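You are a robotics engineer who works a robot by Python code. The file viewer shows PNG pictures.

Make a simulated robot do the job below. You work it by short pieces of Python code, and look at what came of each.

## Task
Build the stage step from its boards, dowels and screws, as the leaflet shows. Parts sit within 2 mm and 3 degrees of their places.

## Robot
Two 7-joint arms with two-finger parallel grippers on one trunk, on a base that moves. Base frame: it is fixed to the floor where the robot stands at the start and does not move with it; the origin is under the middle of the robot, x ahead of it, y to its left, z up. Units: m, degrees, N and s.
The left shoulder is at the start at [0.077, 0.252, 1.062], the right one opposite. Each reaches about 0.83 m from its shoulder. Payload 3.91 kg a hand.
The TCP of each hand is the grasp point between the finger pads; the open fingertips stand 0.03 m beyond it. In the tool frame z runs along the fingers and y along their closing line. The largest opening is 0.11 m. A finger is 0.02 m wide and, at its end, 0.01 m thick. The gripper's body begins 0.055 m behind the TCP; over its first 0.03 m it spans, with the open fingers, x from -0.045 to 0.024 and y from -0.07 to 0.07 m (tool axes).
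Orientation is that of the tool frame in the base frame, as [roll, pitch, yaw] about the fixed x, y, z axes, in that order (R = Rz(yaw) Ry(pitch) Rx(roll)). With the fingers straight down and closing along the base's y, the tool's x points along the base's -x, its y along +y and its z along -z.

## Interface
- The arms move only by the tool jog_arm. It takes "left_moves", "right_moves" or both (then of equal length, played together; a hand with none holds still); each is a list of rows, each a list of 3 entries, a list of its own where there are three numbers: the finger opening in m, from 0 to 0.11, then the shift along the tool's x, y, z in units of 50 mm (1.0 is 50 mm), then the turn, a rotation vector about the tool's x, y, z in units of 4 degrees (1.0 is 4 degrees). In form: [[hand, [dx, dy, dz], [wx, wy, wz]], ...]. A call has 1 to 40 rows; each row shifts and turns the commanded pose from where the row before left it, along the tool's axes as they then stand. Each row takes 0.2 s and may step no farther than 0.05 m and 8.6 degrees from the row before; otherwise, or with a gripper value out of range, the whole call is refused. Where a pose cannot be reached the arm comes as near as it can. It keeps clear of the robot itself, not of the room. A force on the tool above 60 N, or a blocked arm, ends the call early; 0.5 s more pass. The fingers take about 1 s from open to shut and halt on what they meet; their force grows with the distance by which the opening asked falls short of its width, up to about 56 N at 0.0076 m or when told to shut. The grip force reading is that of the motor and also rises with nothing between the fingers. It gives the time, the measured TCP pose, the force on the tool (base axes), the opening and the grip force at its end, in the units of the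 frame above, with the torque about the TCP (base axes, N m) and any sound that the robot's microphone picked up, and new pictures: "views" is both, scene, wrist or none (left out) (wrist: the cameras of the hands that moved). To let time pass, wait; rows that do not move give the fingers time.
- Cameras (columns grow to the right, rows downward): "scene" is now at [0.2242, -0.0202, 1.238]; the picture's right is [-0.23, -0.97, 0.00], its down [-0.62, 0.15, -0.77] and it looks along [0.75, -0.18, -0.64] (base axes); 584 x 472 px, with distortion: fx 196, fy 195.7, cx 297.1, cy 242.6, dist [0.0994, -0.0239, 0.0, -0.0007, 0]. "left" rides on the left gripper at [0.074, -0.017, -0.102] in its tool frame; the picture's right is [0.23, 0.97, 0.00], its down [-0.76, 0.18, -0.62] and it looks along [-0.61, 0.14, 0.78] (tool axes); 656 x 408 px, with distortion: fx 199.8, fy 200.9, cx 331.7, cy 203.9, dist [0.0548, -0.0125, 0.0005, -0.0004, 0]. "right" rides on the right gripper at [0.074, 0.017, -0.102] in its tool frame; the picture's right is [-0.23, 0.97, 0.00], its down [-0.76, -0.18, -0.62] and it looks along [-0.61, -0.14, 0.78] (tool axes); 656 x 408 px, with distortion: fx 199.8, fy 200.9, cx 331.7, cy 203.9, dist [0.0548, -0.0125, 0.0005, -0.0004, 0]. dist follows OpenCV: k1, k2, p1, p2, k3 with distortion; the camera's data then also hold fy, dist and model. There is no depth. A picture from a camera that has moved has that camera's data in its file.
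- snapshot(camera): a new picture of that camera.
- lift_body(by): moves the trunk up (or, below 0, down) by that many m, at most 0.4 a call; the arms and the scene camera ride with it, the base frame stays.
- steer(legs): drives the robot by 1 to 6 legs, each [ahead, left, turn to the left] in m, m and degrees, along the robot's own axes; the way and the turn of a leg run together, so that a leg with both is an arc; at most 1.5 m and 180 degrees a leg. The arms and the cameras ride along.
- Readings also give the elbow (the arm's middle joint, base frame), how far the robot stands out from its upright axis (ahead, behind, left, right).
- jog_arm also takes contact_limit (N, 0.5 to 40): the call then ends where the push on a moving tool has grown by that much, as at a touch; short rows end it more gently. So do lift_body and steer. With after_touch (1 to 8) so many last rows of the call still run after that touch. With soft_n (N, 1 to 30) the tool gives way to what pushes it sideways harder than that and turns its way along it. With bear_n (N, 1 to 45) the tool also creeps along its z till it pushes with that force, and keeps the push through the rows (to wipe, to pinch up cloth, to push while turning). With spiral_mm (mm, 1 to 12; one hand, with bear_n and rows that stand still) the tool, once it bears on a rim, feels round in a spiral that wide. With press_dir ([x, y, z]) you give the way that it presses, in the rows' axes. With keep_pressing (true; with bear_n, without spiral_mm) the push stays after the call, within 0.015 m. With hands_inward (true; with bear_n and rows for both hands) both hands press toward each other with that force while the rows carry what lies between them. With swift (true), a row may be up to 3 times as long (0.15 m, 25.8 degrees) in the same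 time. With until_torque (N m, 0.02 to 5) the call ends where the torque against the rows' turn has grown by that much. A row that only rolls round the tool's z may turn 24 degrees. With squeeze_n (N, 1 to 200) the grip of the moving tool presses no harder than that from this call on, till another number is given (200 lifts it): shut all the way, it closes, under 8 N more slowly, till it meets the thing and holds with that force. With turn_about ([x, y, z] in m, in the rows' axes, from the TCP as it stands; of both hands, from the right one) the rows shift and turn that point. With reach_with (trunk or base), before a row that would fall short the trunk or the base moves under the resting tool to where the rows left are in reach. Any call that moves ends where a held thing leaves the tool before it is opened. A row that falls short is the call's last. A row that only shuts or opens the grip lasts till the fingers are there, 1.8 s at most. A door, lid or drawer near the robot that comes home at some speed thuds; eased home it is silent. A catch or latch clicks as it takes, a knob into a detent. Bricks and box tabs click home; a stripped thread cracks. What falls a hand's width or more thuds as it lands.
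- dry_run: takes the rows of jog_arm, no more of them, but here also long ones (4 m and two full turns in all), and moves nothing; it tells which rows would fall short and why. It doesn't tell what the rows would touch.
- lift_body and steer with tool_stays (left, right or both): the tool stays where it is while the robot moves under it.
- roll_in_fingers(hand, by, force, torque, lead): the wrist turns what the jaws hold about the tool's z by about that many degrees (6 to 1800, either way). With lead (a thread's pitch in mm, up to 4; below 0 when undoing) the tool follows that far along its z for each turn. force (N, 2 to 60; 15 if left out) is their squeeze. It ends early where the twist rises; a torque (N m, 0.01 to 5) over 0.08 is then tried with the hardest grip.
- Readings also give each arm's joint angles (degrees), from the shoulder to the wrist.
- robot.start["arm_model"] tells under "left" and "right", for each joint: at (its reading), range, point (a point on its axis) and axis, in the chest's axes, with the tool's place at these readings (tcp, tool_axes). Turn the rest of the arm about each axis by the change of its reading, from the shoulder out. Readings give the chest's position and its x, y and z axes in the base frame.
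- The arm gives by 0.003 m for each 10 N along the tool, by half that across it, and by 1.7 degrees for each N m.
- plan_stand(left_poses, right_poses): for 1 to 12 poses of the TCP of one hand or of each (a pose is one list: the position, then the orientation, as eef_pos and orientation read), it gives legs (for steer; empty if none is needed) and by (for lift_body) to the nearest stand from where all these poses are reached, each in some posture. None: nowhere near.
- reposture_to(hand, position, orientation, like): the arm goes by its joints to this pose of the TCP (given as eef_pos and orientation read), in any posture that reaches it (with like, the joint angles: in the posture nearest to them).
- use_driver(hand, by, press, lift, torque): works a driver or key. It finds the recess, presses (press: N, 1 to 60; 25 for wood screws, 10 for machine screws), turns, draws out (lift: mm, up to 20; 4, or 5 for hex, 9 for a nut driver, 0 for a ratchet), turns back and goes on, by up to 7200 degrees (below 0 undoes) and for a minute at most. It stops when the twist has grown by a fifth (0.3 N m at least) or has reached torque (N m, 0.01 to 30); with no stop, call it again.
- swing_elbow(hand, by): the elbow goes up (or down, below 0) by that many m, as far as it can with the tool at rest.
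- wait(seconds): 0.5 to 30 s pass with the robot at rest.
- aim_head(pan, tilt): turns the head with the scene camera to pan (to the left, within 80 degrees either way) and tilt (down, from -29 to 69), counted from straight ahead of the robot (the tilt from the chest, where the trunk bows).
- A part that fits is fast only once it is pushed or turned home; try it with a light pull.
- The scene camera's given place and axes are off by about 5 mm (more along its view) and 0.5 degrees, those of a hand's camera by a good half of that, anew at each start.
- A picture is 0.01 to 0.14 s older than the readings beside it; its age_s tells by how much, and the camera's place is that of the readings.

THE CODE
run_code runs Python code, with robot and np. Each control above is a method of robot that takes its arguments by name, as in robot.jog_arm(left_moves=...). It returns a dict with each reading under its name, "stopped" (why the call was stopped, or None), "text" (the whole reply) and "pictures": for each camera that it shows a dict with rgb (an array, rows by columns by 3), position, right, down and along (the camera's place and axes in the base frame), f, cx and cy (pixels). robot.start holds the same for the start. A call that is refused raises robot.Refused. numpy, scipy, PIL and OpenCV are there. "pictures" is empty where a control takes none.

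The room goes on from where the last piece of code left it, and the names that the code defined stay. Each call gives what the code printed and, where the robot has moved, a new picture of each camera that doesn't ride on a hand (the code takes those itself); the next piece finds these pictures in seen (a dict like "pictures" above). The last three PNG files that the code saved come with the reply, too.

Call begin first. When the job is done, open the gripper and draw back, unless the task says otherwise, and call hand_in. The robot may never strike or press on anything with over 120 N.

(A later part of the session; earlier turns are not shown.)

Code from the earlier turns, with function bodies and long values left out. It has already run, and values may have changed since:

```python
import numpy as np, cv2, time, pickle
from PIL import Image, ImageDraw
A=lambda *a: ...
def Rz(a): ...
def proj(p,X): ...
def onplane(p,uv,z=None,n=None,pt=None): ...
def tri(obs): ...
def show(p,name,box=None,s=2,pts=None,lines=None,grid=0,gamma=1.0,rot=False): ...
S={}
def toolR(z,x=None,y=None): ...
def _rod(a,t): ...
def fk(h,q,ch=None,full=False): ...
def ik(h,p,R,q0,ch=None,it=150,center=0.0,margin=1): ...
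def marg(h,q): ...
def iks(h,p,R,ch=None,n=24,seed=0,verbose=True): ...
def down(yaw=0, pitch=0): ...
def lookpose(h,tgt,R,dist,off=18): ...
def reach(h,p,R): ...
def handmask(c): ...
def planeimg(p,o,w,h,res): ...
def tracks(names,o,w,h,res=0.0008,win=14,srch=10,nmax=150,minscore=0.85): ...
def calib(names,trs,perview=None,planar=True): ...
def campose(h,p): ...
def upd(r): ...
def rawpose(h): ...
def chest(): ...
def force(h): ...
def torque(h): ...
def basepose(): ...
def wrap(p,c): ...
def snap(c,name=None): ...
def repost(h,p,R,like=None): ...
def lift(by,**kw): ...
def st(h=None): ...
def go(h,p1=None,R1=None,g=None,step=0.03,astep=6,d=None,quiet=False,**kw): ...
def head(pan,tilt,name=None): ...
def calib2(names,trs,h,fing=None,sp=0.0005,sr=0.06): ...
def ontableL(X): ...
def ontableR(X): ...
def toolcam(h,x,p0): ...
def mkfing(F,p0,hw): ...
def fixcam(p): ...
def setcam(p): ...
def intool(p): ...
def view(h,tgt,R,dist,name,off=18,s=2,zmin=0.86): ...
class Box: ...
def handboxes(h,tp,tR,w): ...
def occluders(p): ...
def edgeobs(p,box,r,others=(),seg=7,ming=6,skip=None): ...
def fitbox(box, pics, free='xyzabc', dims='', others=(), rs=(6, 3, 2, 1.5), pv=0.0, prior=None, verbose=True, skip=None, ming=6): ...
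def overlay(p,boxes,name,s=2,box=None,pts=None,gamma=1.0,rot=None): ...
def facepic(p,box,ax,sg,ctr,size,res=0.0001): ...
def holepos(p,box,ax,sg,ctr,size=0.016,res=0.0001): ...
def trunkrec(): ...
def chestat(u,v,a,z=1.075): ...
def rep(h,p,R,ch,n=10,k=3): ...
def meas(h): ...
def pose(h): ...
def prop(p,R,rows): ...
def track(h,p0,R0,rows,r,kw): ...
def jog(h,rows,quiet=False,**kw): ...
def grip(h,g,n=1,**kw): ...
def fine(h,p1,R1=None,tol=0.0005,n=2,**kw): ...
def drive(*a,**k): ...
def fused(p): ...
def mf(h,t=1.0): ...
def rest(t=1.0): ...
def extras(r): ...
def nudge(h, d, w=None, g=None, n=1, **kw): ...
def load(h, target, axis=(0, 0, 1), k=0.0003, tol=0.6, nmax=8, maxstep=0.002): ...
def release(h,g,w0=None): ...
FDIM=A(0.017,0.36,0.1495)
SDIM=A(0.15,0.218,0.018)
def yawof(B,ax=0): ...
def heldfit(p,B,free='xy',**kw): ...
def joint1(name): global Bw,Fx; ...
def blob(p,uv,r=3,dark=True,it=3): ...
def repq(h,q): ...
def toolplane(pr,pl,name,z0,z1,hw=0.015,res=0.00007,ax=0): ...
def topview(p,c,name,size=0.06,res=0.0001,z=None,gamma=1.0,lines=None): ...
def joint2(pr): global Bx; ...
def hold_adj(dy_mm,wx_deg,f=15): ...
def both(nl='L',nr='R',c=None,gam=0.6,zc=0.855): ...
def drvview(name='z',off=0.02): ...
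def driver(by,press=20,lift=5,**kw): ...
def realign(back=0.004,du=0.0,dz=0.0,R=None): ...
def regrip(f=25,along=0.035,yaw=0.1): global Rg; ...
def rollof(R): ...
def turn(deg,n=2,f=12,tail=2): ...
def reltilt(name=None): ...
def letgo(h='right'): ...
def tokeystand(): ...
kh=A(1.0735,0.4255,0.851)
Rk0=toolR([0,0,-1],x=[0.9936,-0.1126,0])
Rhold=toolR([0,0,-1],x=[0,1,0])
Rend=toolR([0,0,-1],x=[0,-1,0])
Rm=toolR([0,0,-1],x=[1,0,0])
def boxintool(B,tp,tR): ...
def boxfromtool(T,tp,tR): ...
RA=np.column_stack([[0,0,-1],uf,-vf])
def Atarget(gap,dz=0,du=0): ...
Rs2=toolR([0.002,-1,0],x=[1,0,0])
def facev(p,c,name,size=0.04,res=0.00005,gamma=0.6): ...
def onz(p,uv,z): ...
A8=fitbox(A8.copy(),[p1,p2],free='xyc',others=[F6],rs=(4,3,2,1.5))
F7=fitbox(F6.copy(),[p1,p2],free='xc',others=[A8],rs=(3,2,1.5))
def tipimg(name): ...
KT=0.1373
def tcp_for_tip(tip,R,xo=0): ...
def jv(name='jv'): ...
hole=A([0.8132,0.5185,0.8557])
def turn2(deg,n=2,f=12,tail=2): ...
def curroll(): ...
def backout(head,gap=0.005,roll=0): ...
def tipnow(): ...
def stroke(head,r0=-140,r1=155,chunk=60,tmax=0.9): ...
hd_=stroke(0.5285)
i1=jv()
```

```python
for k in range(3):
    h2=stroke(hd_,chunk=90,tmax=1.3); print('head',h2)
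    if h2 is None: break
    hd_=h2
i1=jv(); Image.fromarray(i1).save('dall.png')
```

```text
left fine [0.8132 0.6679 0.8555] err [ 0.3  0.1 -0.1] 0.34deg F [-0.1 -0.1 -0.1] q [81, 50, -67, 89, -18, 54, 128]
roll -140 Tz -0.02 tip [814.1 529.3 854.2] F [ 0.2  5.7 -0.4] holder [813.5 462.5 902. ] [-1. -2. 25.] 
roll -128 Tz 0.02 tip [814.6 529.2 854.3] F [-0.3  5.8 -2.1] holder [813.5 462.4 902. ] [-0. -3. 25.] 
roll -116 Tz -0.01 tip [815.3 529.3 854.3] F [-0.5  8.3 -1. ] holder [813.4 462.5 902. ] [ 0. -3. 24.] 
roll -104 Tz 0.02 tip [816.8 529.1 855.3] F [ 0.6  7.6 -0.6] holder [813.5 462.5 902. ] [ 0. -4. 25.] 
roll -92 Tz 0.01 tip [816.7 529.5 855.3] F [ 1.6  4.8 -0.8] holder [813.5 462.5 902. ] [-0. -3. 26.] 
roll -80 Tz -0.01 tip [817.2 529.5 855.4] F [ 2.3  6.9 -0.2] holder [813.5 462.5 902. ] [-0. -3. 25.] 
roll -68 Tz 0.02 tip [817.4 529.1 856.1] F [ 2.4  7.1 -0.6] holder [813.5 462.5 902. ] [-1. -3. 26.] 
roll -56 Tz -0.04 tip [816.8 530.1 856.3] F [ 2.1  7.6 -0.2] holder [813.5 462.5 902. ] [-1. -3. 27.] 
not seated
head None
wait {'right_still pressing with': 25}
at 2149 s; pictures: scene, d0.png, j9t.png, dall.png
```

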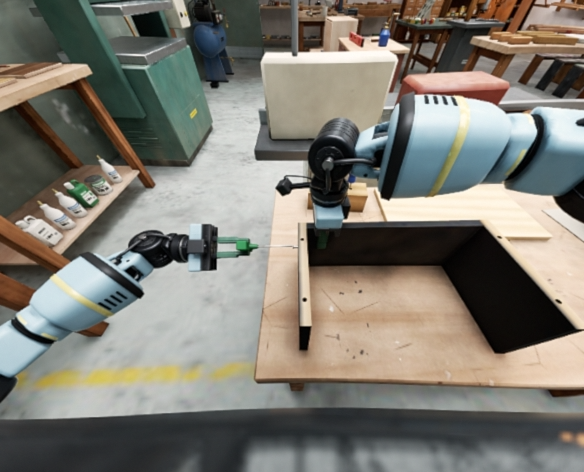

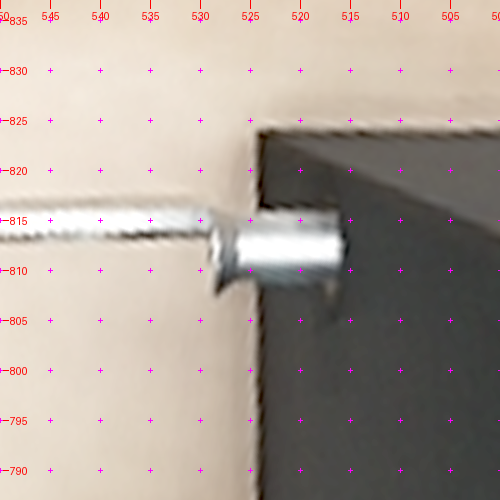

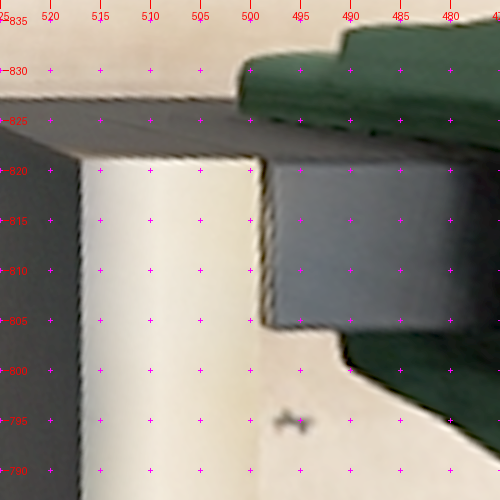

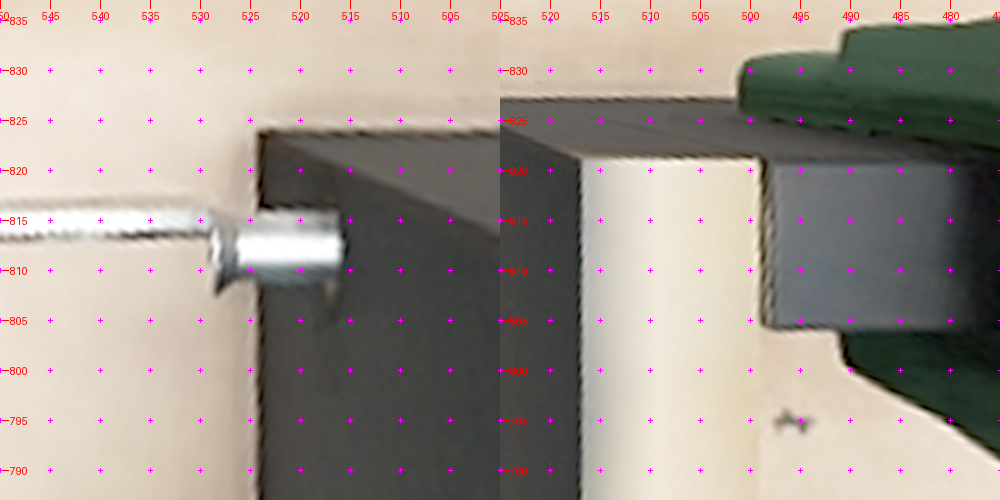

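```python
def seat(head,r0):
    backout(head,0.003,r0)
    tp,tR=pose('left')
    r=go('left',d=[0,-0.0065,0],step=0.0008,contact_limit=3,quiet=True)
    dep=head+0.0012-tipnow()[1]; print('seat depth %.1f'%(dep*1000),(tipnow()*1000).round(1),force('left').round(1))
    if dep>0.002: return True
    for dr in (8,-16,24,-32,40):
        turn2(dr,n=max(2,int(abs(dr)//8)),f=4)
        if head+0.0012-tipnow()[1]>0.002: return True
    return False
def stroke(head,r0,r1=155,chunk=90,tmax=1.3):
    if not seat(head,r0): print('not seated'); return None
    ra=curroll()
    while curroll()<r1-10:
        d=min(chunk,r1-curroll()); turn2(d,n=max(2,int(d//10)),f=10)
        if -(torque('left')@pose('left')[1][:,2])>tmax: print('torque'); break
    re=curroll(); hd=tipnow()[1]+0.0017
    turn2(-7,n=1,f=3)
    return hd,curroll()
hole[0]=0.8127
o=stroke(0.5287,-151); print(o)
i1=jv(); Image.fromarray(i1).save('dall.png')
```

```text
left fine [0.8125 0.6704 0.8558] err [0.1 0.2 0.2] 0.40deg F [-0.1 -0.4 -0.6] q [82, 51, -69, 90, -16, 54, 137]
seat depth 3.0 [813.2 526.9 855. ] [ 1.   0.3 -2.2]
roll -62 Tz -0.67 tip [813.7 525.8 854.5] F [-0.1  9.3 -1.9] holder [813.4 462.3 902. ] [-0. -3. 25.] 
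roll 28 Tz -0.69 tip [814.9 525.5 856.1] F [ 0.8  8.1 -1. ] holder [813.4 462.3 902. ] [-1. -4. 26.] 
roll 118 Tz -0.70 tip [812.8 524.6 857.2] F [ 0.1 10.3 -0.2] holder [813.4 463.2 905.4] [-2. -4. 25.] 
roll 154 Tz -0.77 tip [812.6 523.9 856.7] F [-0.7  9.7  0.3] holder [813.4 463.2 905.4] [-0. -3. 25.] 
roll 149 Tz -0.02 tip [812.8 524.2 856. ] F [ 0.6  4.8 -0.7] holder [813.5 462.7 901.9] [ 0. -1. 26.] 
(np.float64(0.5255990892985364), np.float64(149.19984647182724))
wait {'right_still pressing with': 25}
at 2167 s; pictures: scene, d0.png, j9t.png, dall.png
```

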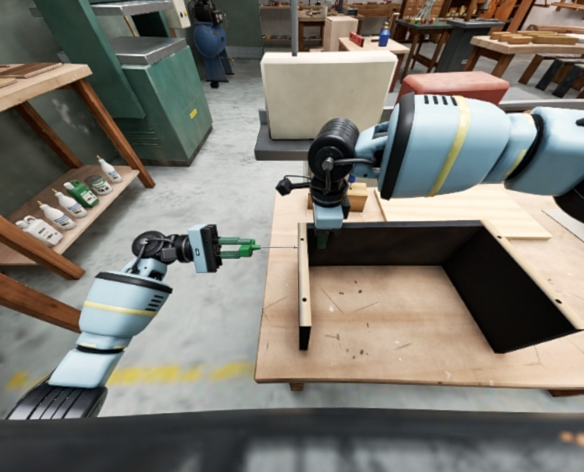

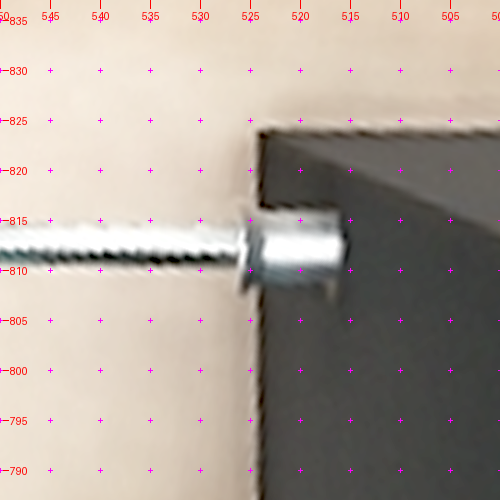

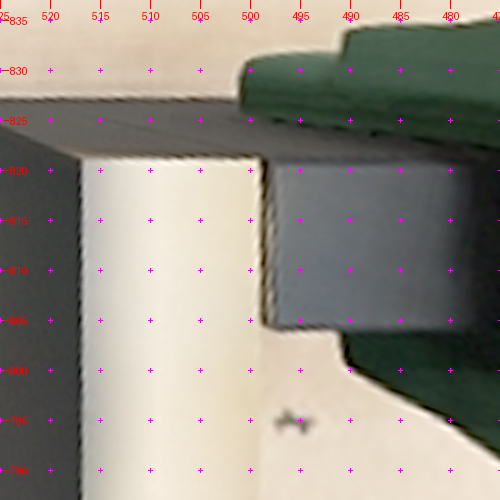

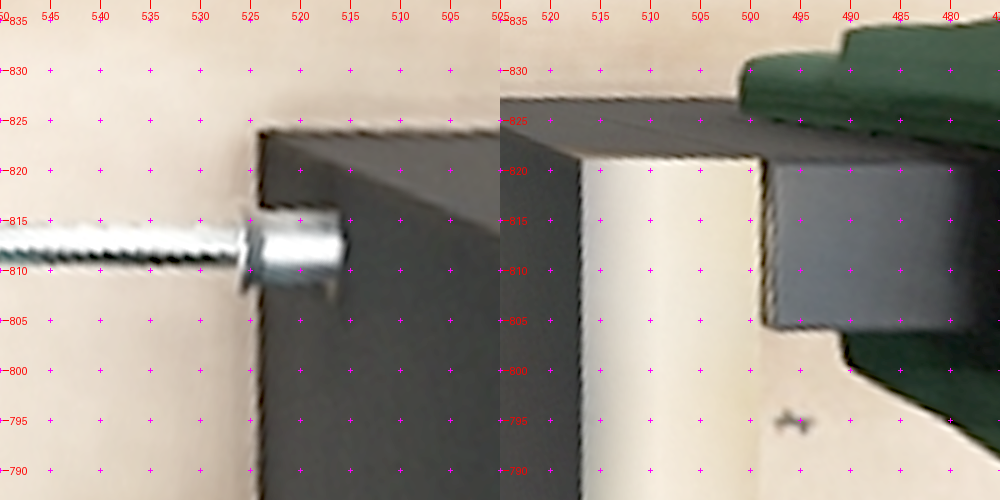

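```python
hd_=0.5261; rr=o[1]
for k in range(3):
    o=stroke(hd_,rr-300,tmax=1.25); print(o)
    if o is None: break
    hd_=o[0]+0.0004; rr=o[1]
    if rr<140: break
i1=jv(); Image.fromarray(i1).save('dall.png')
```

```text
left fine [0.8128 0.6677 0.8554] err [ 0.4  0.1 -0.2] 0.32deg F [ 0.7  0.3 -0.3] q [82, 50, -70, 89, -16, 54, 137]
seat depth 3.2 [812.5 524.1 855.2] [ 0.1  0.9 -1.8]
roll -62 Tz -0.78 tip [813.8 524.  855.9] F [-0.8 10.5 -1.3] holder [813.6 462.8 902.3] [-1. -4. 25.] 
roll 28 Tz -0.83 tip [814.1 523.1 855.6] F [-0.5 10.3  0.1] holder [813.4 462.8 902.3] [-1. -4. 26.] 
roll 118 Tz -0.76 tip [813.5 522.7 856.3] F [-1.1  9.9  0.1] holder [813.4 462.8 902.3] [ 0. -3. 24.] 
roll 155 Tz -0.83 tip [813.3 522.4 856.4] F [-2.8 10.  -1.2] holder [813.3 462.8 902.3] [ 0. -4. 25.] 
roll 150 Tz -0.04 tip [812.7 521.5 856.2] F [-0.6  4.5 -1.8] holder [813.5 462.8 902.3] [-1. -2. 26.] 
(np.float64(0.5240896340824871), np.float64(149.9986396069652))
left fine [0.8126 0.6662 0.8557] err [0.1 0.2 0.1] 0.42deg F [-0.8  0.6 -0.1] q [82, 50, -70, 90, -16, 54, 136]
  jog left stopped: stopped in row 9 (left hand): the force on the tool changed by as much as was asked; the commanded pose now lies on the row's line, as far along as the tool got {'right_still pressing with': 25}
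seat depth 1.0 [813.3 524.6 856.5] [-0.7  0.8 -0.4]
roll -142 Tz -0.41 tip [813.4 523.2 855. ] F [-2.   3.5 -1.9] holder [813.8 462.9 902.1] [-0. -4. 26.] 
roll -53 Tz -0.86 tip [813.8 521.9 855.8] F [-0.8  9.5 -0.7] holder [813.4 463.2 905.4] [-1. -4. 26.] 
roll 37 Tz -0.86 tip [813.3 520.5 856.9] F [-0.8  9.8 -1.1] holder [813.4 463.2 905.4] [-1. -5. 26.] 
roll 127 Tz -0.93 tip [813.8 519.4 857. ] F [-1.   9.   0.8] holder [813.4 463.2 905.4] [-0. -3. 25.] 
roll 155 Tz -0.90 tip [813.  519.6 856.3] F [-1.7 10.2  0. ] holder [813.4 463.2 905.4] [ 0. -5. 26.] 
roll 150 Tz -0.04 tip [813.  520.2 856.4] F [-0.2  2.3 -0.9] holder [813.9 462.8 902.1] [ 0. -2. 25.] 
(np.float64(0.5213031068753089), np.float64(149.9998488495158))
left fine [0.8123 0.6634 0.8555] err [-0.1  0.2 -0.1] 0.39deg F [ 0.2  0.1 -0.6] q [83, 50, -70, 90, -16, 53, 136]
seat depth 2.9 [812.6 520.  855.6] [0.5 0.  0.6]
roll -62 Tz -0.94 tip [814.1 519.3 856.1] F [0.3 9.5 0.1] holder [813.4 463.2 905.4] [-1. -5. 25.] 
roll 28 Tz -0.95 tip [813.8 518.5 856.8] F [ 0.7 10.2  0.9] holder [813.3 463.1 902.4] [-2. -5. 26.] 
roll 118 Tz -0.96 tip [813.7 517.3 856.7] F [-0.3  9.9  2. ] holder [813.3 463.1 902.4] [-1. -5. 25.] 
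roll 155 Tz -1.01 tip [813.3 517.4 856.6] F [-1.1  9.9  1.3] holder [813.4 463.2 905.4] [-1. -5. 26.] 
roll 150 Tz -0.01 tip [813.4 517.1 856.5] F [-0.1  4.2  1. ] holder [813.4 463.2 905.4] [ 0. -3. 24.] 
(np.float64(0.5190820841906917), np.float64(149.89939417683846))
wait {'right_still pressing with': 25}
at 2241 s; pictures: scene, d0.png, j9t.png, dall.png
```

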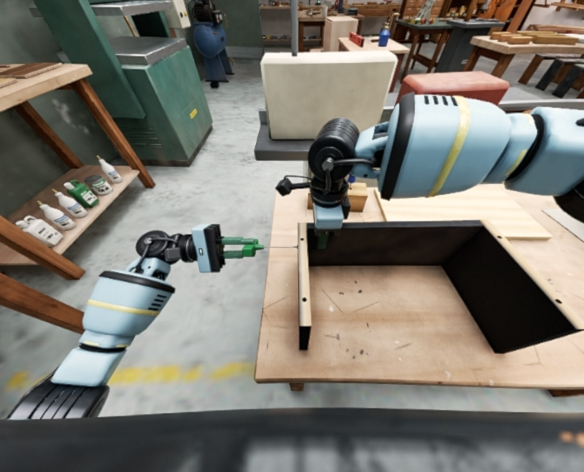

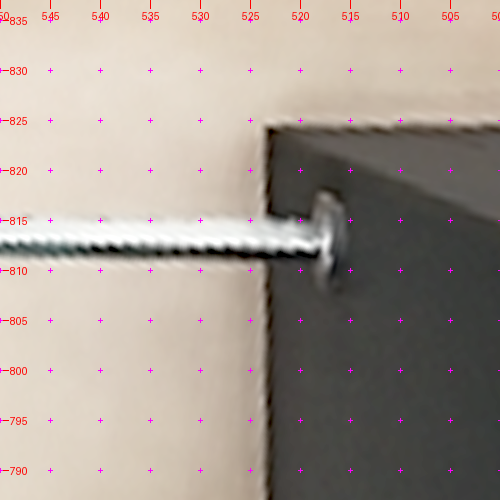

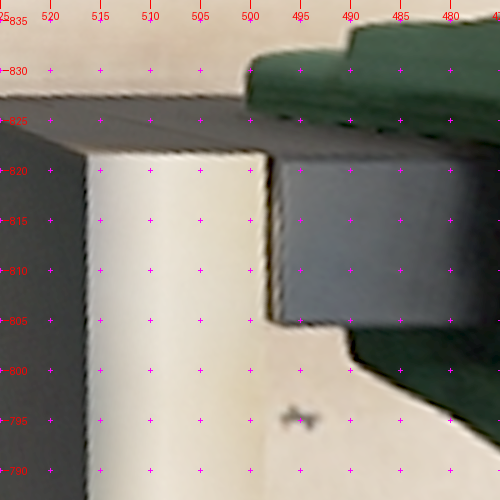

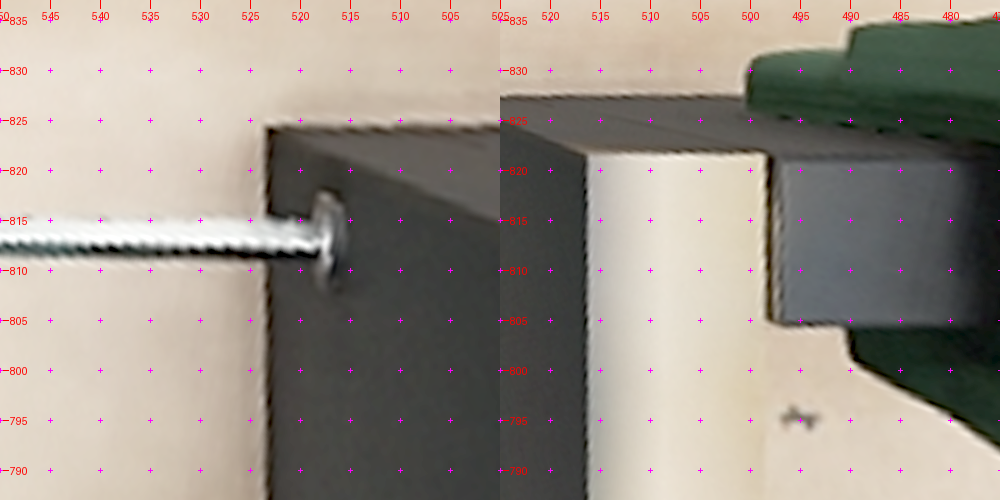

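```python
hole[0]=0.8130
ok=seat(0.5185,-150); print(ok)
if ok:
    while curroll()<150:
        turn2(20,n=3,f=10)
        if -(torque('left')@pose('left')[1][:,2])>1.25: break
i1=jv(); Image.fromarray(i1).save('dall.png'); st()
```

```text
left fine [0.8125 0.6602 0.8562] err [-0.2  0.2  0.6] 0.39deg F [ 0.4 -0.3 -1.5] q [83, 50, -71, 90, -16, 52, 136]
  jog left stopped: stopped in row 9 (left hand): the force on the tool changed by as much as was asked; the commanded pose now lies on the row's line, as far along as the tool got {'right_still pressing with': 25}
seat depth 2.8 [813.3 516.9 855.8] [-0.2  0.8  0. ]
True
roll -132 Tz -0.91 tip [812.2 517.1 855.7] F [-0.7 10.9  0.6] holder [812.9 463.  902.4] [-1. -5. 25.] 
roll -112 Tz -1.02 tip [813.6 517.5 855.4] F [-1.5  9.8  1.7] holder [812.9 463.  902.4] [-2. -4. 25.] 
roll -92 Tz -0.95 tip [813.4 517.1 855.3] F [-1.1 10.3  0.4] holder [812.9 462.9 902.4] [-3. -5. 25.] 
roll -72 Tz -1.03 tip [813.7 517.1 855.3] F [-0.2  9.8  0.3] holder [812.9 462.7 902.4] [-2. -5. 26.] 
roll -52 Tz -1.02 tip [813.5 516.6 856.1] F [-1.1 11.1  0.7] holder [812.9 462.7 902.4] [-1. -5. 25.] 
roll -32 Tz -0.15 tip [813.6 516.2 855. ] F [-0.2 10.6  1.8] holder [812.9 462.8 902.4] [-0. -6. 25.] 
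roll -12 Tz -1.00 tip [813.5 516.2 856.2] F [-0.2  9.1  1.8] holder [812.9 462.8 902.4] [-2. -4. 25.] 
roll 8 Tz -0.14 tip [813.5 515.9 856.1] F [-0.6  9.9  1.8] holder [812.9 462.7 902.4] [-0. -6. 25.] 
roll 28 Tz -1.02 tip [814.  515.6 856.9] F [-0.1 10.2  0.6] holder [813.4 463.2 905.4] [-1. -5. 25.] 
roll 48 Tz -1.00 tip [813.6 515.3 856.7] F [-0.4  9.5  1.3] holder [812.8 462.8 902.4] [-1. -5. 24.] 
roll 68 Tz -1.05 tip [813.5 515.3 857. ] F [-0.4  7.6  1.6] holder [813.4 463.2 905.4] [-2. -5. 25.] 
roll 88 Tz -1.03 tip [812.9 515.4 857.1] F [-0.6  8.9  2.4] holder [813.  462.7 902.4] [-1. -4. 26.] 
roll 108 Tz -0.91 tip [812.4 515.1 857. ] F [0.6 8.6 1.6] holder [813.4 463.2 905.4] [-2. -6. 26.] 
roll 128 Tz -1.02 tip [812.  514.9 856.4] F [-1.5  9.8  0.9] holder [813.  462.7 902.4] [-2. -4. 25.] 
roll 148 Tz -1.06 tip [812.3 514.7 856.3] F [-1.2  8.1  0.7] holder [813.4 463.2 905.4] [-2. -5. 25.] 
roll 168 Tz -1.08 tip [812.1 514.3 856.1] F [-1.4 10.1  2.5] holder [813.4 463.2 905.4] [-2. -6. 26.] 
wait {'right_still pressing with': 25}
left p [0.812  0.6516 0.8554] x [-0.98   0.002  0.199] z [-0.    -1.     0.009] F [-0.9  8.5  2.6] T [-0.33  0.97 -0.15] w 0.0209 gf 53.7 q [54, 22, -13, 90, -67, 78, -152] elb [0.52 0.89 0.79]
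right p [0.8134 0.4632 0.9054] x [0.    1.    0.009] z [ 0.005  0.009 -1.   ] F [-0.9 -4.8 25.3] T [0.11 0.13 0.1 ] w 0.0176 gf 55.8 q [133, 21, -100, 94, -80, 82, -19] elb [0.69 0.18 1.12]
at 2277 s; pictures: scene, d0.png, j9t.png, dall.png
```

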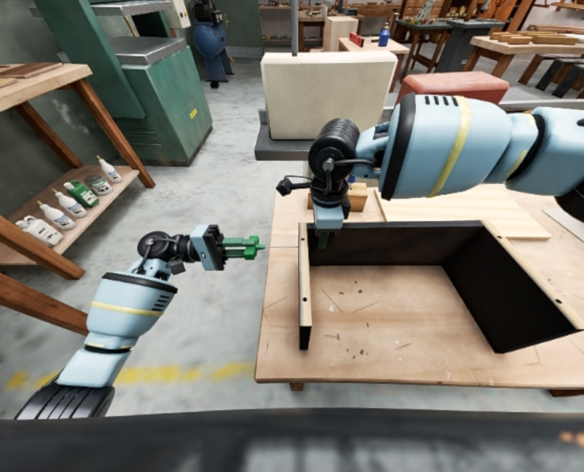

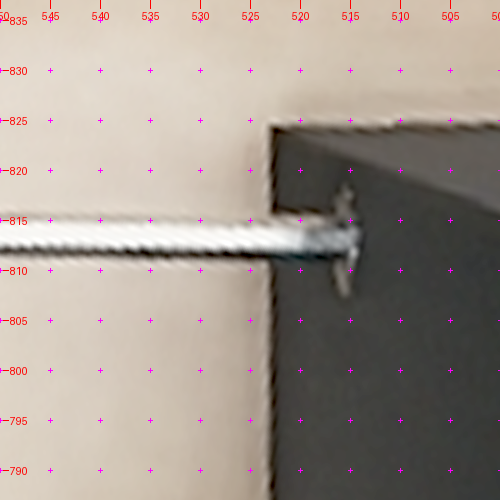

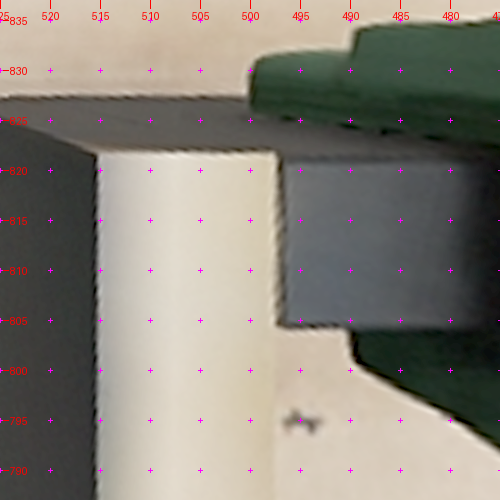

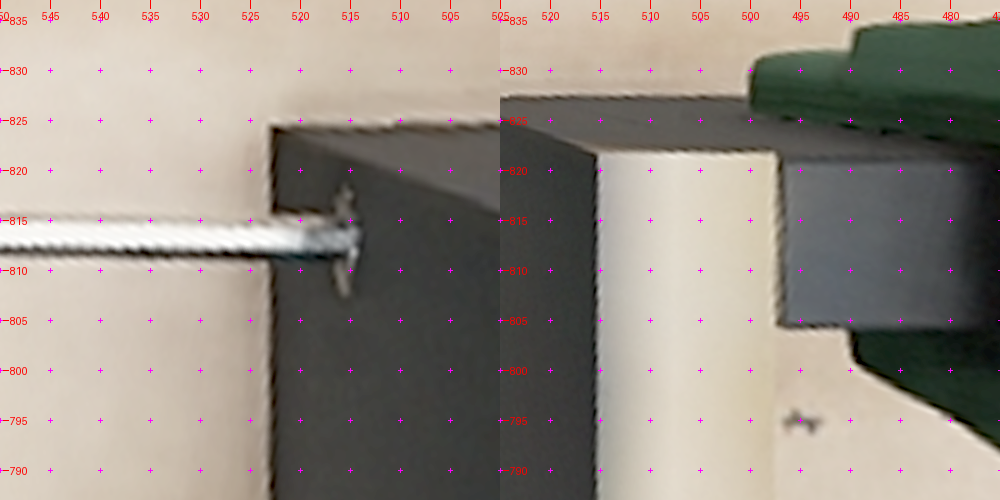

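```python
turn2(-7,n=1,f=3); rr=curroll()
ok=seat(0.5160,rr-240); print(ok)
if ok:
    while curroll()<150:
        t=-(torque('left')@pose('left')[1][:,2])
        if t>1.35: break
        turn2(8,n=2,f=12)
i1=jv(); Image.fromarray(i1).save('dall.png'); st()
```

```text
roll 163 Tz 0.00 tip [813.  513.1 856.5] F [-1.4  2.9  0.5] holder [812.8 462.4 902.2] [-1. -3. 24.] 
left fine [0.8126 0.6576 0.856 ] err [-0.1  0.1  0.4] 0.18deg F [0.3 0.1 0.4] q [73, 46, -55, 90, -29, 55, 72]
seat depth 3.3 [813.6 513.9 855.5] [ 2.3 -0.2 -2.4]
True
roll -71 Tz -1.03 tip [813.9 513.7 856. ] F [ 0.2 12.2 -1.7] holder [813.4 462.1 902.2] [-3. -6. 25.] 
roll -63 Tz -1.03 tip [814.  513.6 854.9] F [ 0.5 12.  -1.8] holder [813.4 462.1 902.2] [-2. -8. 25.] 
roll -55 Tz -1.05 tip [814.  513.4 855. ] F [ 0.2 11.4 -1.9] holder [813.4 462.1 902.2] [-3. -6. 26.] 
roll -47 Tz -1.02 tip [813.8 513.4 854.8] F [ 0.7 11.9 -1.9] holder [813.1 461.5 902.2] [-4. -7. 26.] 
roll -39 Tz -1.02 tip [814.3 514.3 855.4] F [-0.1 13.1 -1.1] holder [813.1 461.5 902.2] [-3. -7. 25.] 
roll -31 Tz -1.08 tip [814.5 514.3 855.4] F [ 1.3 12.5 -2.3] holder [813.2 461.5 902.2] [-4. -7. 26.] 
roll -23 Tz -1.06 tip [814.9 514.1 855.6] F [ 1.  12.2 -1.3] holder [813.2 461.4 902.2] [-3. -7. 27.] 
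roll -15 Tz -1.09 tip [814.2 514.  855.1] F [ 0.4 11.5 -2. ] holder [813.1 461.5 902.2] [-2. -8. 26.] 
roll -8 Tz -1.50 tip [814.6 512.8 856.4] F [ 0.  11.4 -1.2] holder [813.2 461.4 902.2] [-3. -7. 26.] 
wait {'right_still pressing with': 25}
left p [0.8138 0.6501 0.8562] x [ 0.992  0.003 -0.129] z [ 0.004 -1.     0.002] F [ 0.5 11.6 -1.2] T [0.03 1.45 0.1 ] w 0.0209 gf 54.1 q [64, 40, -40, 90, -43, 60, 12] elb [0.54 0.98 0.85]
right p [0.8132 0.4614 0.9022] x [-0.002  1.     0.007] z [ 0.007  0.007 -1.   ] F [-2.7 -7.5 25.4] T [ 0.17 -0.05  0.04] w 0.0176 gf 55.7 q [133, 21, -100, 94, -80, 82, -19] elb [0.69 0.18 1.13]
at 2301 s; pictures: scene, d0.png, j9t.png, dall.png
```

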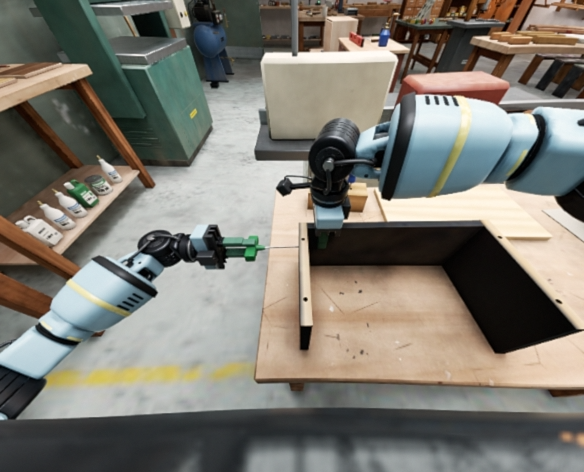

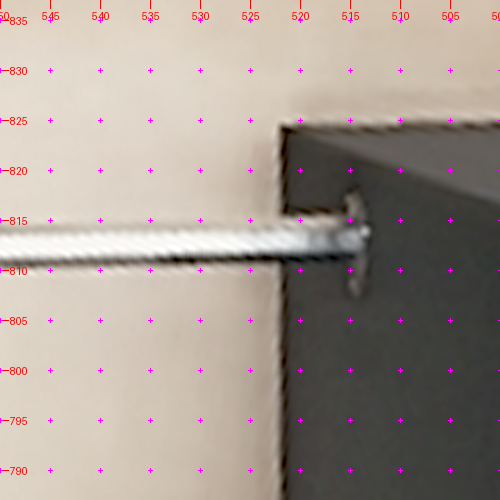

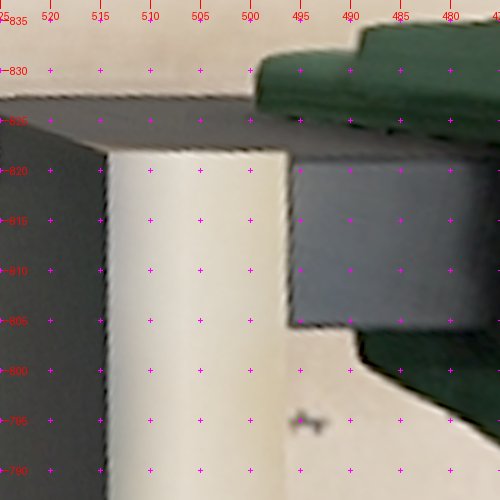

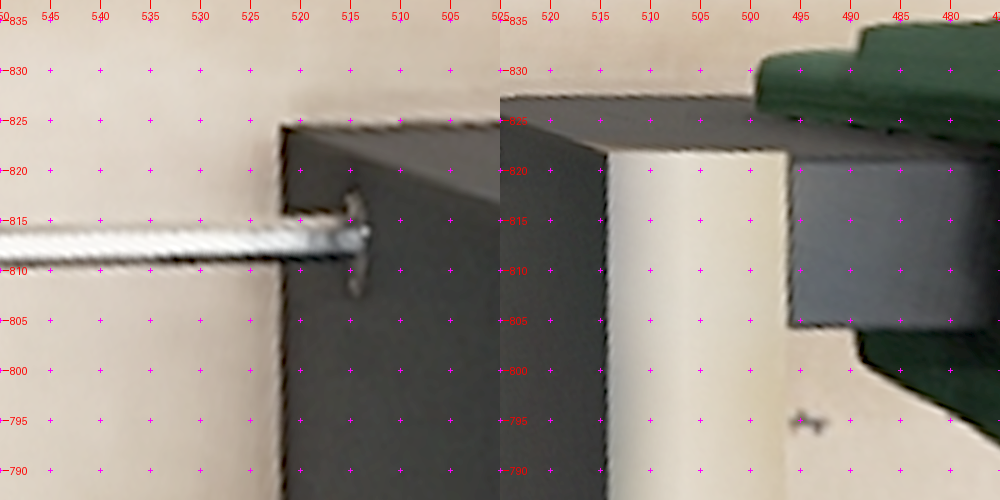

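```python
for i in range(10):
    turn2(3,n=1,f=12,tail=3); t=-(torque('left')@pose('left')[1][:,2]); print('   w',S['left_gripper_width'])
    if t>1.93 or S['left_gripper_width']>0.0228: break
i1=jv(); Image.fromarray(i1).save('dall.png'); st()
```

```text
roll -5 Tz -1.57 tip [814.4 512.6 855.9] F [ 0.4 11.3 -2.2] holder [813.2 461.4 902.2] [-4. -6. 25.] 
   w 0.021
roll -2 Tz -1.84 tip [814.9 513.4 856.2] F [ 1.1 12.2 -1.1] holder [813.3 461.3 902.2] [-3. -6. 25.] 
   w 0.021
roll 1 Tz -1.84 tip [814.7 513.4 856.1] F [ 1.4 12.7 -0.1] holder [813.3 461.3 902.2] [-3. -8. 26.] 
   w 0.0211
roll 4 Tz -1.99 tip [814.5 513.3 855.7] F [ 0.4 12.  -0.7] holder [813.3 461.3 902.2] [-3. -7. 26.] 
   w 0.0211
wait {'right_still pressing with': 25}
left p [0.8136 0.6506 0.8559] x [0.998 0.007 0.068] z [ 0.007 -1.    -0.002] F [-0.3 14.4 -1. ] T [-0.02  2.2   0.1 ] w 0.0211 gf 53.6 q [63, 39, -38, 90, -45, 61, 2] elb [0.53 0.97 0.85]
right p [0.8133 0.4613 0.9022] x [0.    1.    0.007] z [ 0.007  0.007 -1.   ] F [-4.2 -8.  26. ] T [ 0.29 -0.25  0.06] w 0.0176 gf 55.8 q [133, 21, -100, 94, -80, 82, -19] elb [0.69 0.18 1.13]
at 2306 s; pictures: scene, d0.png, j9t.png, dall.png
```

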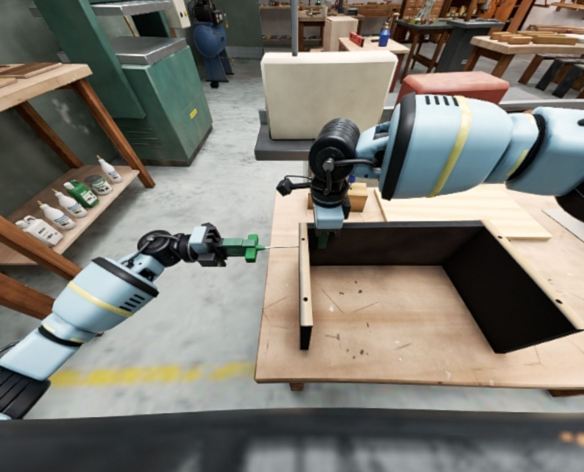

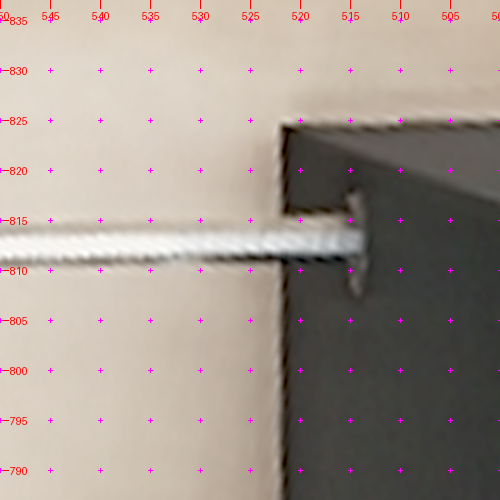

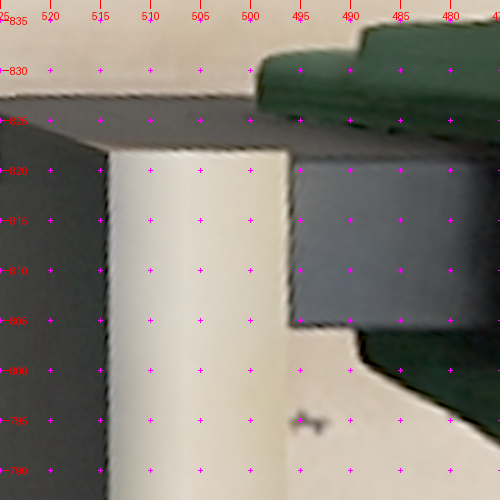

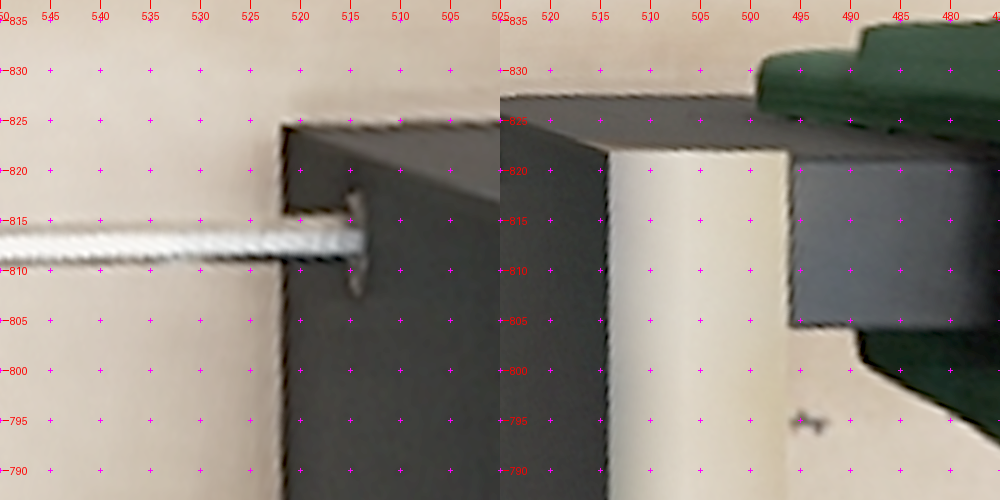

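```python
turn2(-6,n=2,f=6); turn2(-3,n=1,f=3)
print(torque('left'))
go('left',d=[0,0.012,0],step=0.002); go('left',d=[0,0.05,0],step=0.01)
letgo('right')
go('right',d=[0,0,0.075],step=0.012,contact_limit=4)
rest(0.5); p0=snap('right','v0'); topview(p0,A([0.812,0.49,0.93]),'j9t',size=0.06,z=0.93,gamma=0.6)
go('right',A([0.72,0.46,1.0]),Rhold,step=0.02); rest(0.5); p1=snap('right','v1')
go('right',A([0.73,0.36,1.04]),Rm,step=0.03,astep=8); rest(0.5); p2=snap('right','v2')
go('right',A([0.72,0.20,1.0]),Rend,step=0.03,astep=8); rest(0.5); p3=snap('right','v3')
A8.c=A([0.7128,0.5055,0.855])
A9=fitbox(A8.copy(),[p0,p1,p2],free='xyzabc',others=[F7],rs=(3,2,1.5))
B9=Box(A([0.712,0.127,0.855]),RA,A(SDIM))
B9=fitbox(B9,[p2,p3],free='xyzabc',others=[F7],rs=(4,3,2,1.5))
F9=Box(A([0.813,0.3165,0.855]),Rz(180.1),A(FDIM)); F9=fitbox(F9,[p0,p1,p2,p3],free='xzabc',others=[A9,B9],rs=(3,2,1.5))
overlay(p2,[A9,B9,F9],'v2'); overlay(p3,[A9,B9,F9],'v3')
```

```text
roll 2 Tz -0.01 tip [814.5 513.4 855.7] F [ 0.9  6.6 -1.5] holder [813.3 461.4 902.2] [-2. -5. 26.] 
roll -1 Tz -0.02 tip [813.5 512.6 856.1] F [ 1.8  2.5 -1.1] holder [813.4 461.3 902.2] [-2. -5. 26.] 
[0.1592 0.0254 0.16  ]
left at [0.8128 0.6612 0.8563] err [-0.  -0.7 -0.1] 0.4deg F [ 0.5  0.5 -0.2] w 0.021 q [64, 40, -38, 90, -43, 62, 6] {'right_still pressing with': 25}
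left at [0.8126 0.7107 0.8565] err [-0.2 -0.5  0.2] 0.1deg F [ 0.2 -0.2 -0.7] w 0.021 q [62, 44, -35, 87, -40, 68, 4] {'right_still pressing with': 25}
    [-1.6 -4.8 25. ] [0.07 0.02 0.02]
    [ 0.8  0.1 14.8] [-0.14 -0.29 -0.02]
    [0.4 0.4 7.4] [ 0.59 -0.75 -0.07]
    [-1.6 -1.8  2.5] [ 0.17 -0.35  0.07]
release right 0.05 
right at [0.8133 0.4598 0.9749] err [ 0.2 -2.7 -2.3] 0.8deg F [ 0.   0.3 -0.1] w 0.05 q [138, 21, -96, 92, -75, 90, -20] 
right at [0.721  0.4604 1.    ] err [ 1.   0.4 -0. ] 0.2deg F [-0.3  0.4 -0.2] w 0.05 q [143, 25, -92, 110, -70, 90, -5] 
right at [0.7308 0.36   1.0393] err [ 0.8 -0.  -0.7] 0.6deg F [-0.8 -0.9 -0.5] w 0.05 q [154, 41, -100, 113, -63, 91, 70] 
right at [0.7176 0.2015 1.0013] err [-2.4  1.5  1.3] 0.4deg F [-0.6 -0.4  0.7] w 0.05 q [152, 67, -103, 120, -73, 97, 143] 
Box(c=[712.  505.5 854.5] x=[ 0.0022  0.001  -1.    ] y=[1.     0.0015 0.0022] z=[ 0.0015 -1.     -0.001 ] dim=[150. 218.  18.]) n [120, 116, 59] med px 0.29 sd [0.15 0.05 0.12 0.7  1.58 0.53] 
Box(c=[711.1 127.7 856.8] x=[-0.0017  0.0016 -1.    ] y=[ 1.      0.0021 -0.0017] z=[ 0.0021 -1.     -0.0016] dim=[150. 218.  18.]) n [70, 77] med px 0.20 sd [0.3  0.09 0.11 1.2  2.31 0.73] 
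Box(c=[811.  316.5 856.8] x=[-0.9999  0.0071 -0.0109] y=[-0.0072 -0.9999  0.009 ] z=[-0.0108  0.009   0.9999] dim=[ 17.  360.  149.5]) n [47, 46, 32, 45] med px 0.25 sd [0.11 0.19 1.29 1.25 0.73]
at 2330 s; pictures: scene, j9t.png, v2.png, v3.png
```

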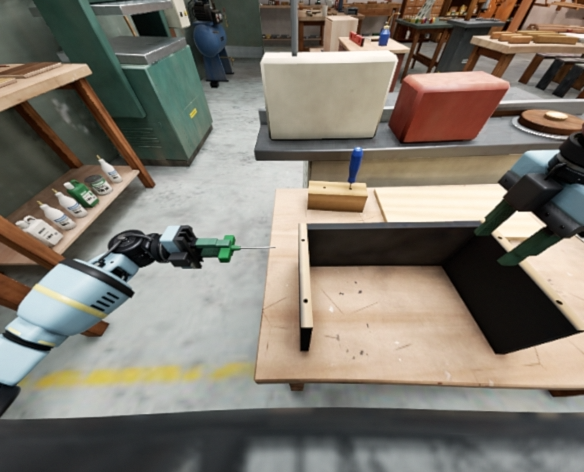

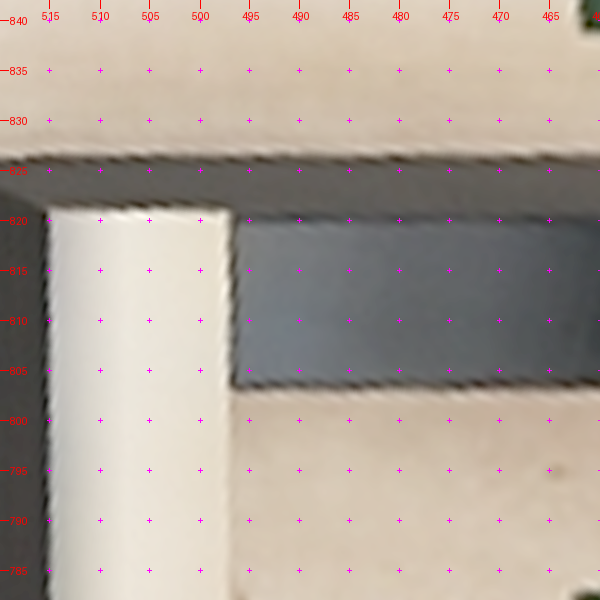

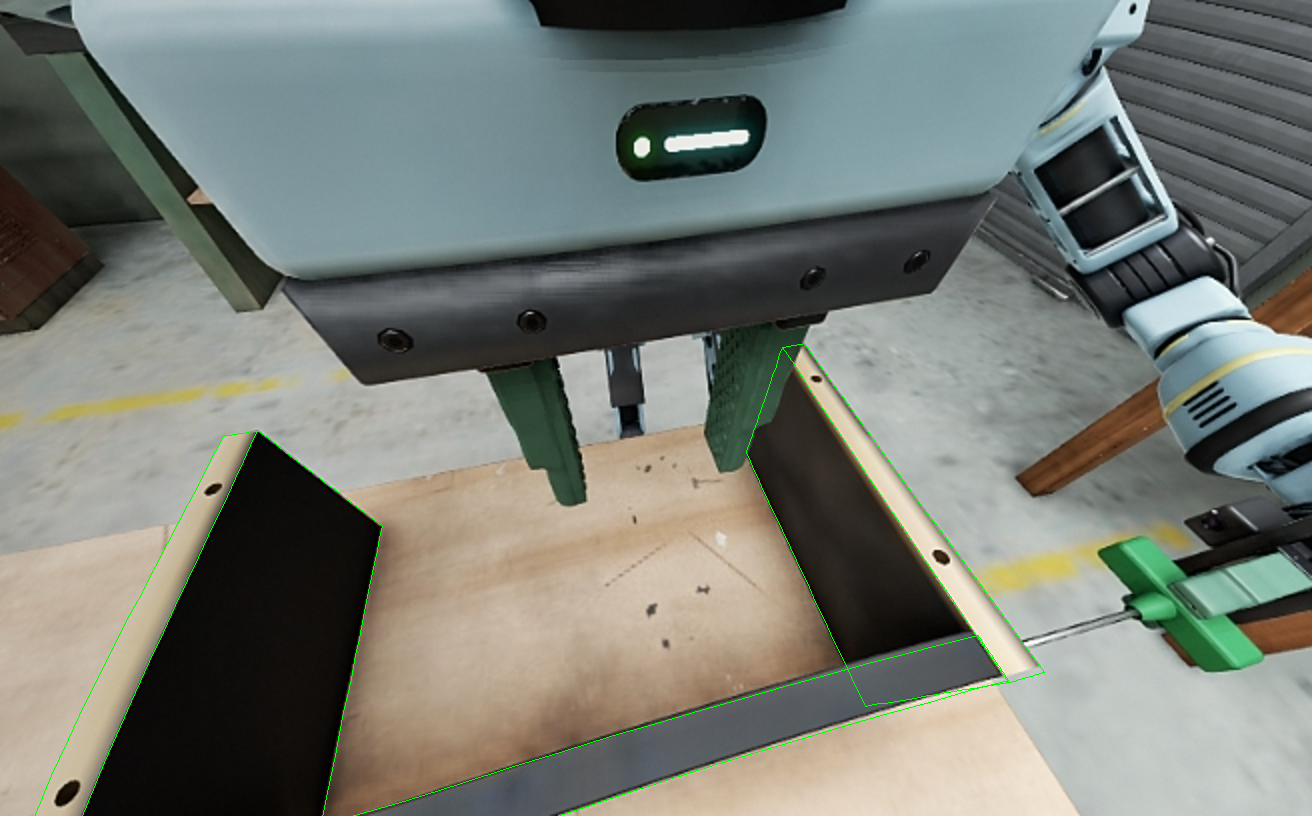

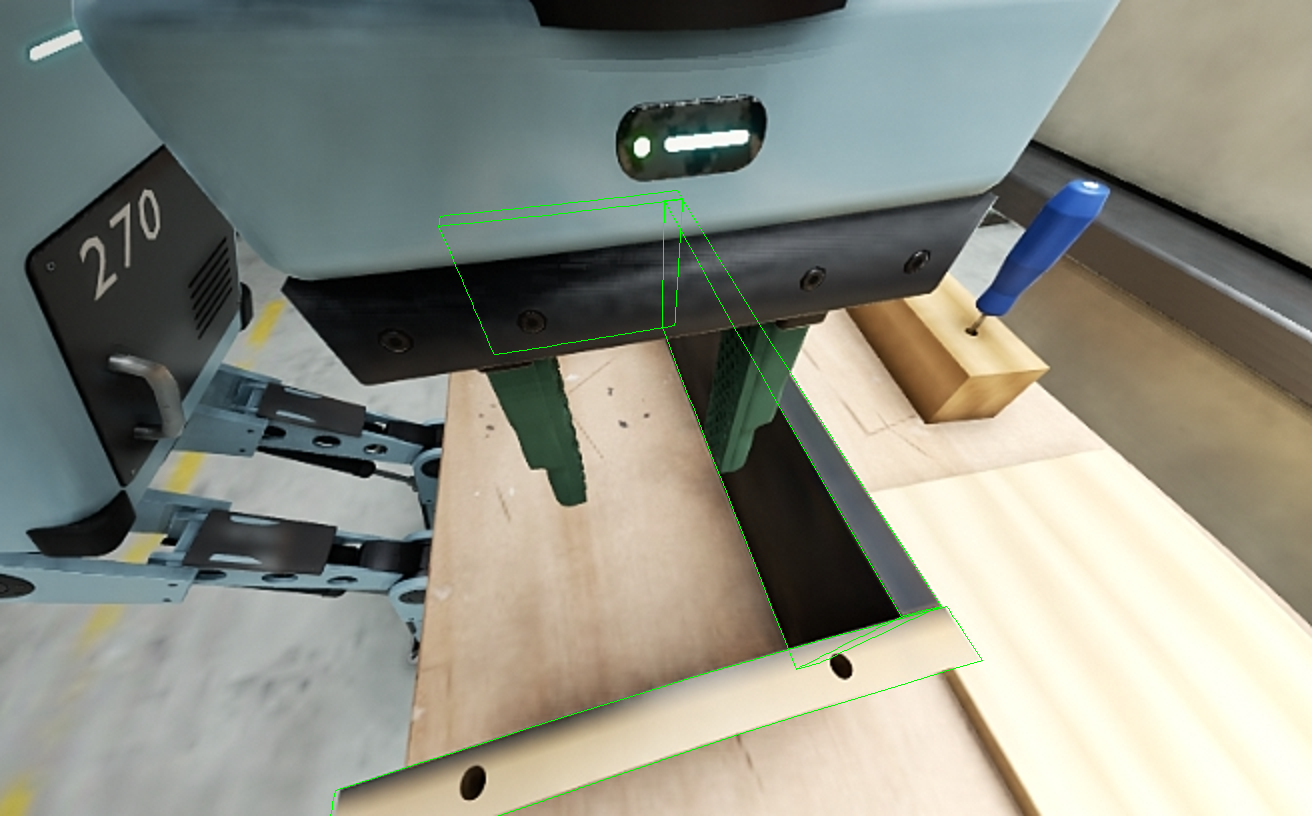

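```python
go('right',A([0.70,0.20,1.05]),Rm,step=0.03,astep=8)
go('right',A([0.66,0.16,1.05]),Rhold,step=0.04,astep=8)
go('right',A([0.63,0.11,1.05]),down(-60,10),step=0.04)
go('left',A([0.812,0.78,0.95]),Rs2,step=0.03)
go('left',A([0.81,0.76,1.09]),toolR([0,-1,-1],x=[1,0,0]),step=0.03)
go('left',A([0.80,0.70,1.13]),down(180),step=0.03)
st()
drive(0.28,0.27,0)
drive(0.403,0.27,0); print(basepose())
go('left',A([1.03,0.426,1.04]),Rz(30)@Rk0,step=0.02); rest(0.5); p1=snap('left','H2')
go('left',A([1.045,0.426,1.02]),Rk0,step=0.02); rest(0.5); p2=snap('left','H3')
for p,n in ((p1,'H2'),(p2,'H3')):
    uv=A(proj(p,kh)).ravel(); b=blob(p,uv,r=7); print(uv,b,onplane(p,b,z=0.851))
    show(p,n,box=(int(uv[0])-40,int(uv[1])-40,int(uv[0])+40,int(uv[1])+40),s=7,pts=[kh])
```

```text
right at [0.701  0.1996 1.0498] err [ 1.  -0.4 -0.2] 0.2deg F [-0.8 -0.7  0.5] w 0.05 q [153, 67, -95, 118, -68, 105, 54] 
right at [0.6607 0.1605 1.0509] err [0.7 0.5 0.9] 0.1deg F [-0.  -0.3  0. ] w 0.05 q [147, 77, -84, 124, -67, 111, -38] 
right at [0.634  0.1131 1.0495] err [ 4.   3.1 -0.5] 1.6deg F [ 0.3 -0.2  0.1] w 0.05 q [163, 85, -98, 130, -74, 116, -72] {'right hand out of reach, approached as far as the arm can': 'row 6 (row 6: joint 1, 6 at its end (1 is at the shoulder); short by 0.004 m and 2.0 degrees)'}
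left at [0.8133 0.78   0.9499] err [ 1.3 -0.  -0.1] 0.3deg F [ 0.5  0.1 -0.8] w 0.021 q [67, 53, -29, 90, -33, 73, 11] 
left at [0.8073 0.7586 1.09  ] err [-2.7 -1.4  0. ] 0.4deg F [-0.3  0.1 -0.8] w 0.021 q [110, 52, -45, 95, -62, 93, 51] 
left at [0.8004 0.7002 1.1301] err [0.4 0.2 0.1] 0.1deg F [-0.6  0.2 -1.1] w 0.021 q [147, 33, -82, 88, -68, 111, 60] 
left p [0.8004 0.7002 1.1301] x [ 1.    -0.     0.002] z [ 0.002  0.002 -1.   ] F [-0.6  0.2 -1.1] T [-0.01 -0.   -0.02] w 0.021 gf 53.6 q [147, 33, -82, 88, -68, 111, 60] elb [0.64 0.93 1.2 ]
right p [0.634  0.1131 1.0495] x [-0.466  0.869 -0.167] z [ 0.079 -0.147 -0.986] F [ 0.  0. -1.] T [-0.02  0.01 -0.01] w 0.05 gf 0.0 q [167, 84, -101, 130, -74, 116, -72] elb [ 0.42 -0.06  1.11]
drive None [ 0.2782  0.2724 -0.4   ] {}
drive None [0.4041 0.2723 0.6   ] {}
[0.4041 0.2723 0.6   ]
left at [1.0311 0.4263 1.039 ] err [ 1.1  0.3 -1. ] 0.4deg F [-0.8 -0.5 -0.4] w 0.021 q [139, 18, -93, 59, -77, 101, 65] 
left at [1.0448 0.4258 1.02  ] err [-0.2 -0.2 -0. ] 0.5deg F [-0.5 -0.  -1.2] w 0.021 q [137, 16, -92, 55, -79, 100, 33] 
[352.2426  85.051 ] [351.2735  86.5918] [1.0715 0.4254 0.851 ]
[335.1769  91.8035] [335.1507  93.8146] [1.0714 0.4253 0.851 ]
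at 2352 s; pictures: scene, H2.png, H3.png
```

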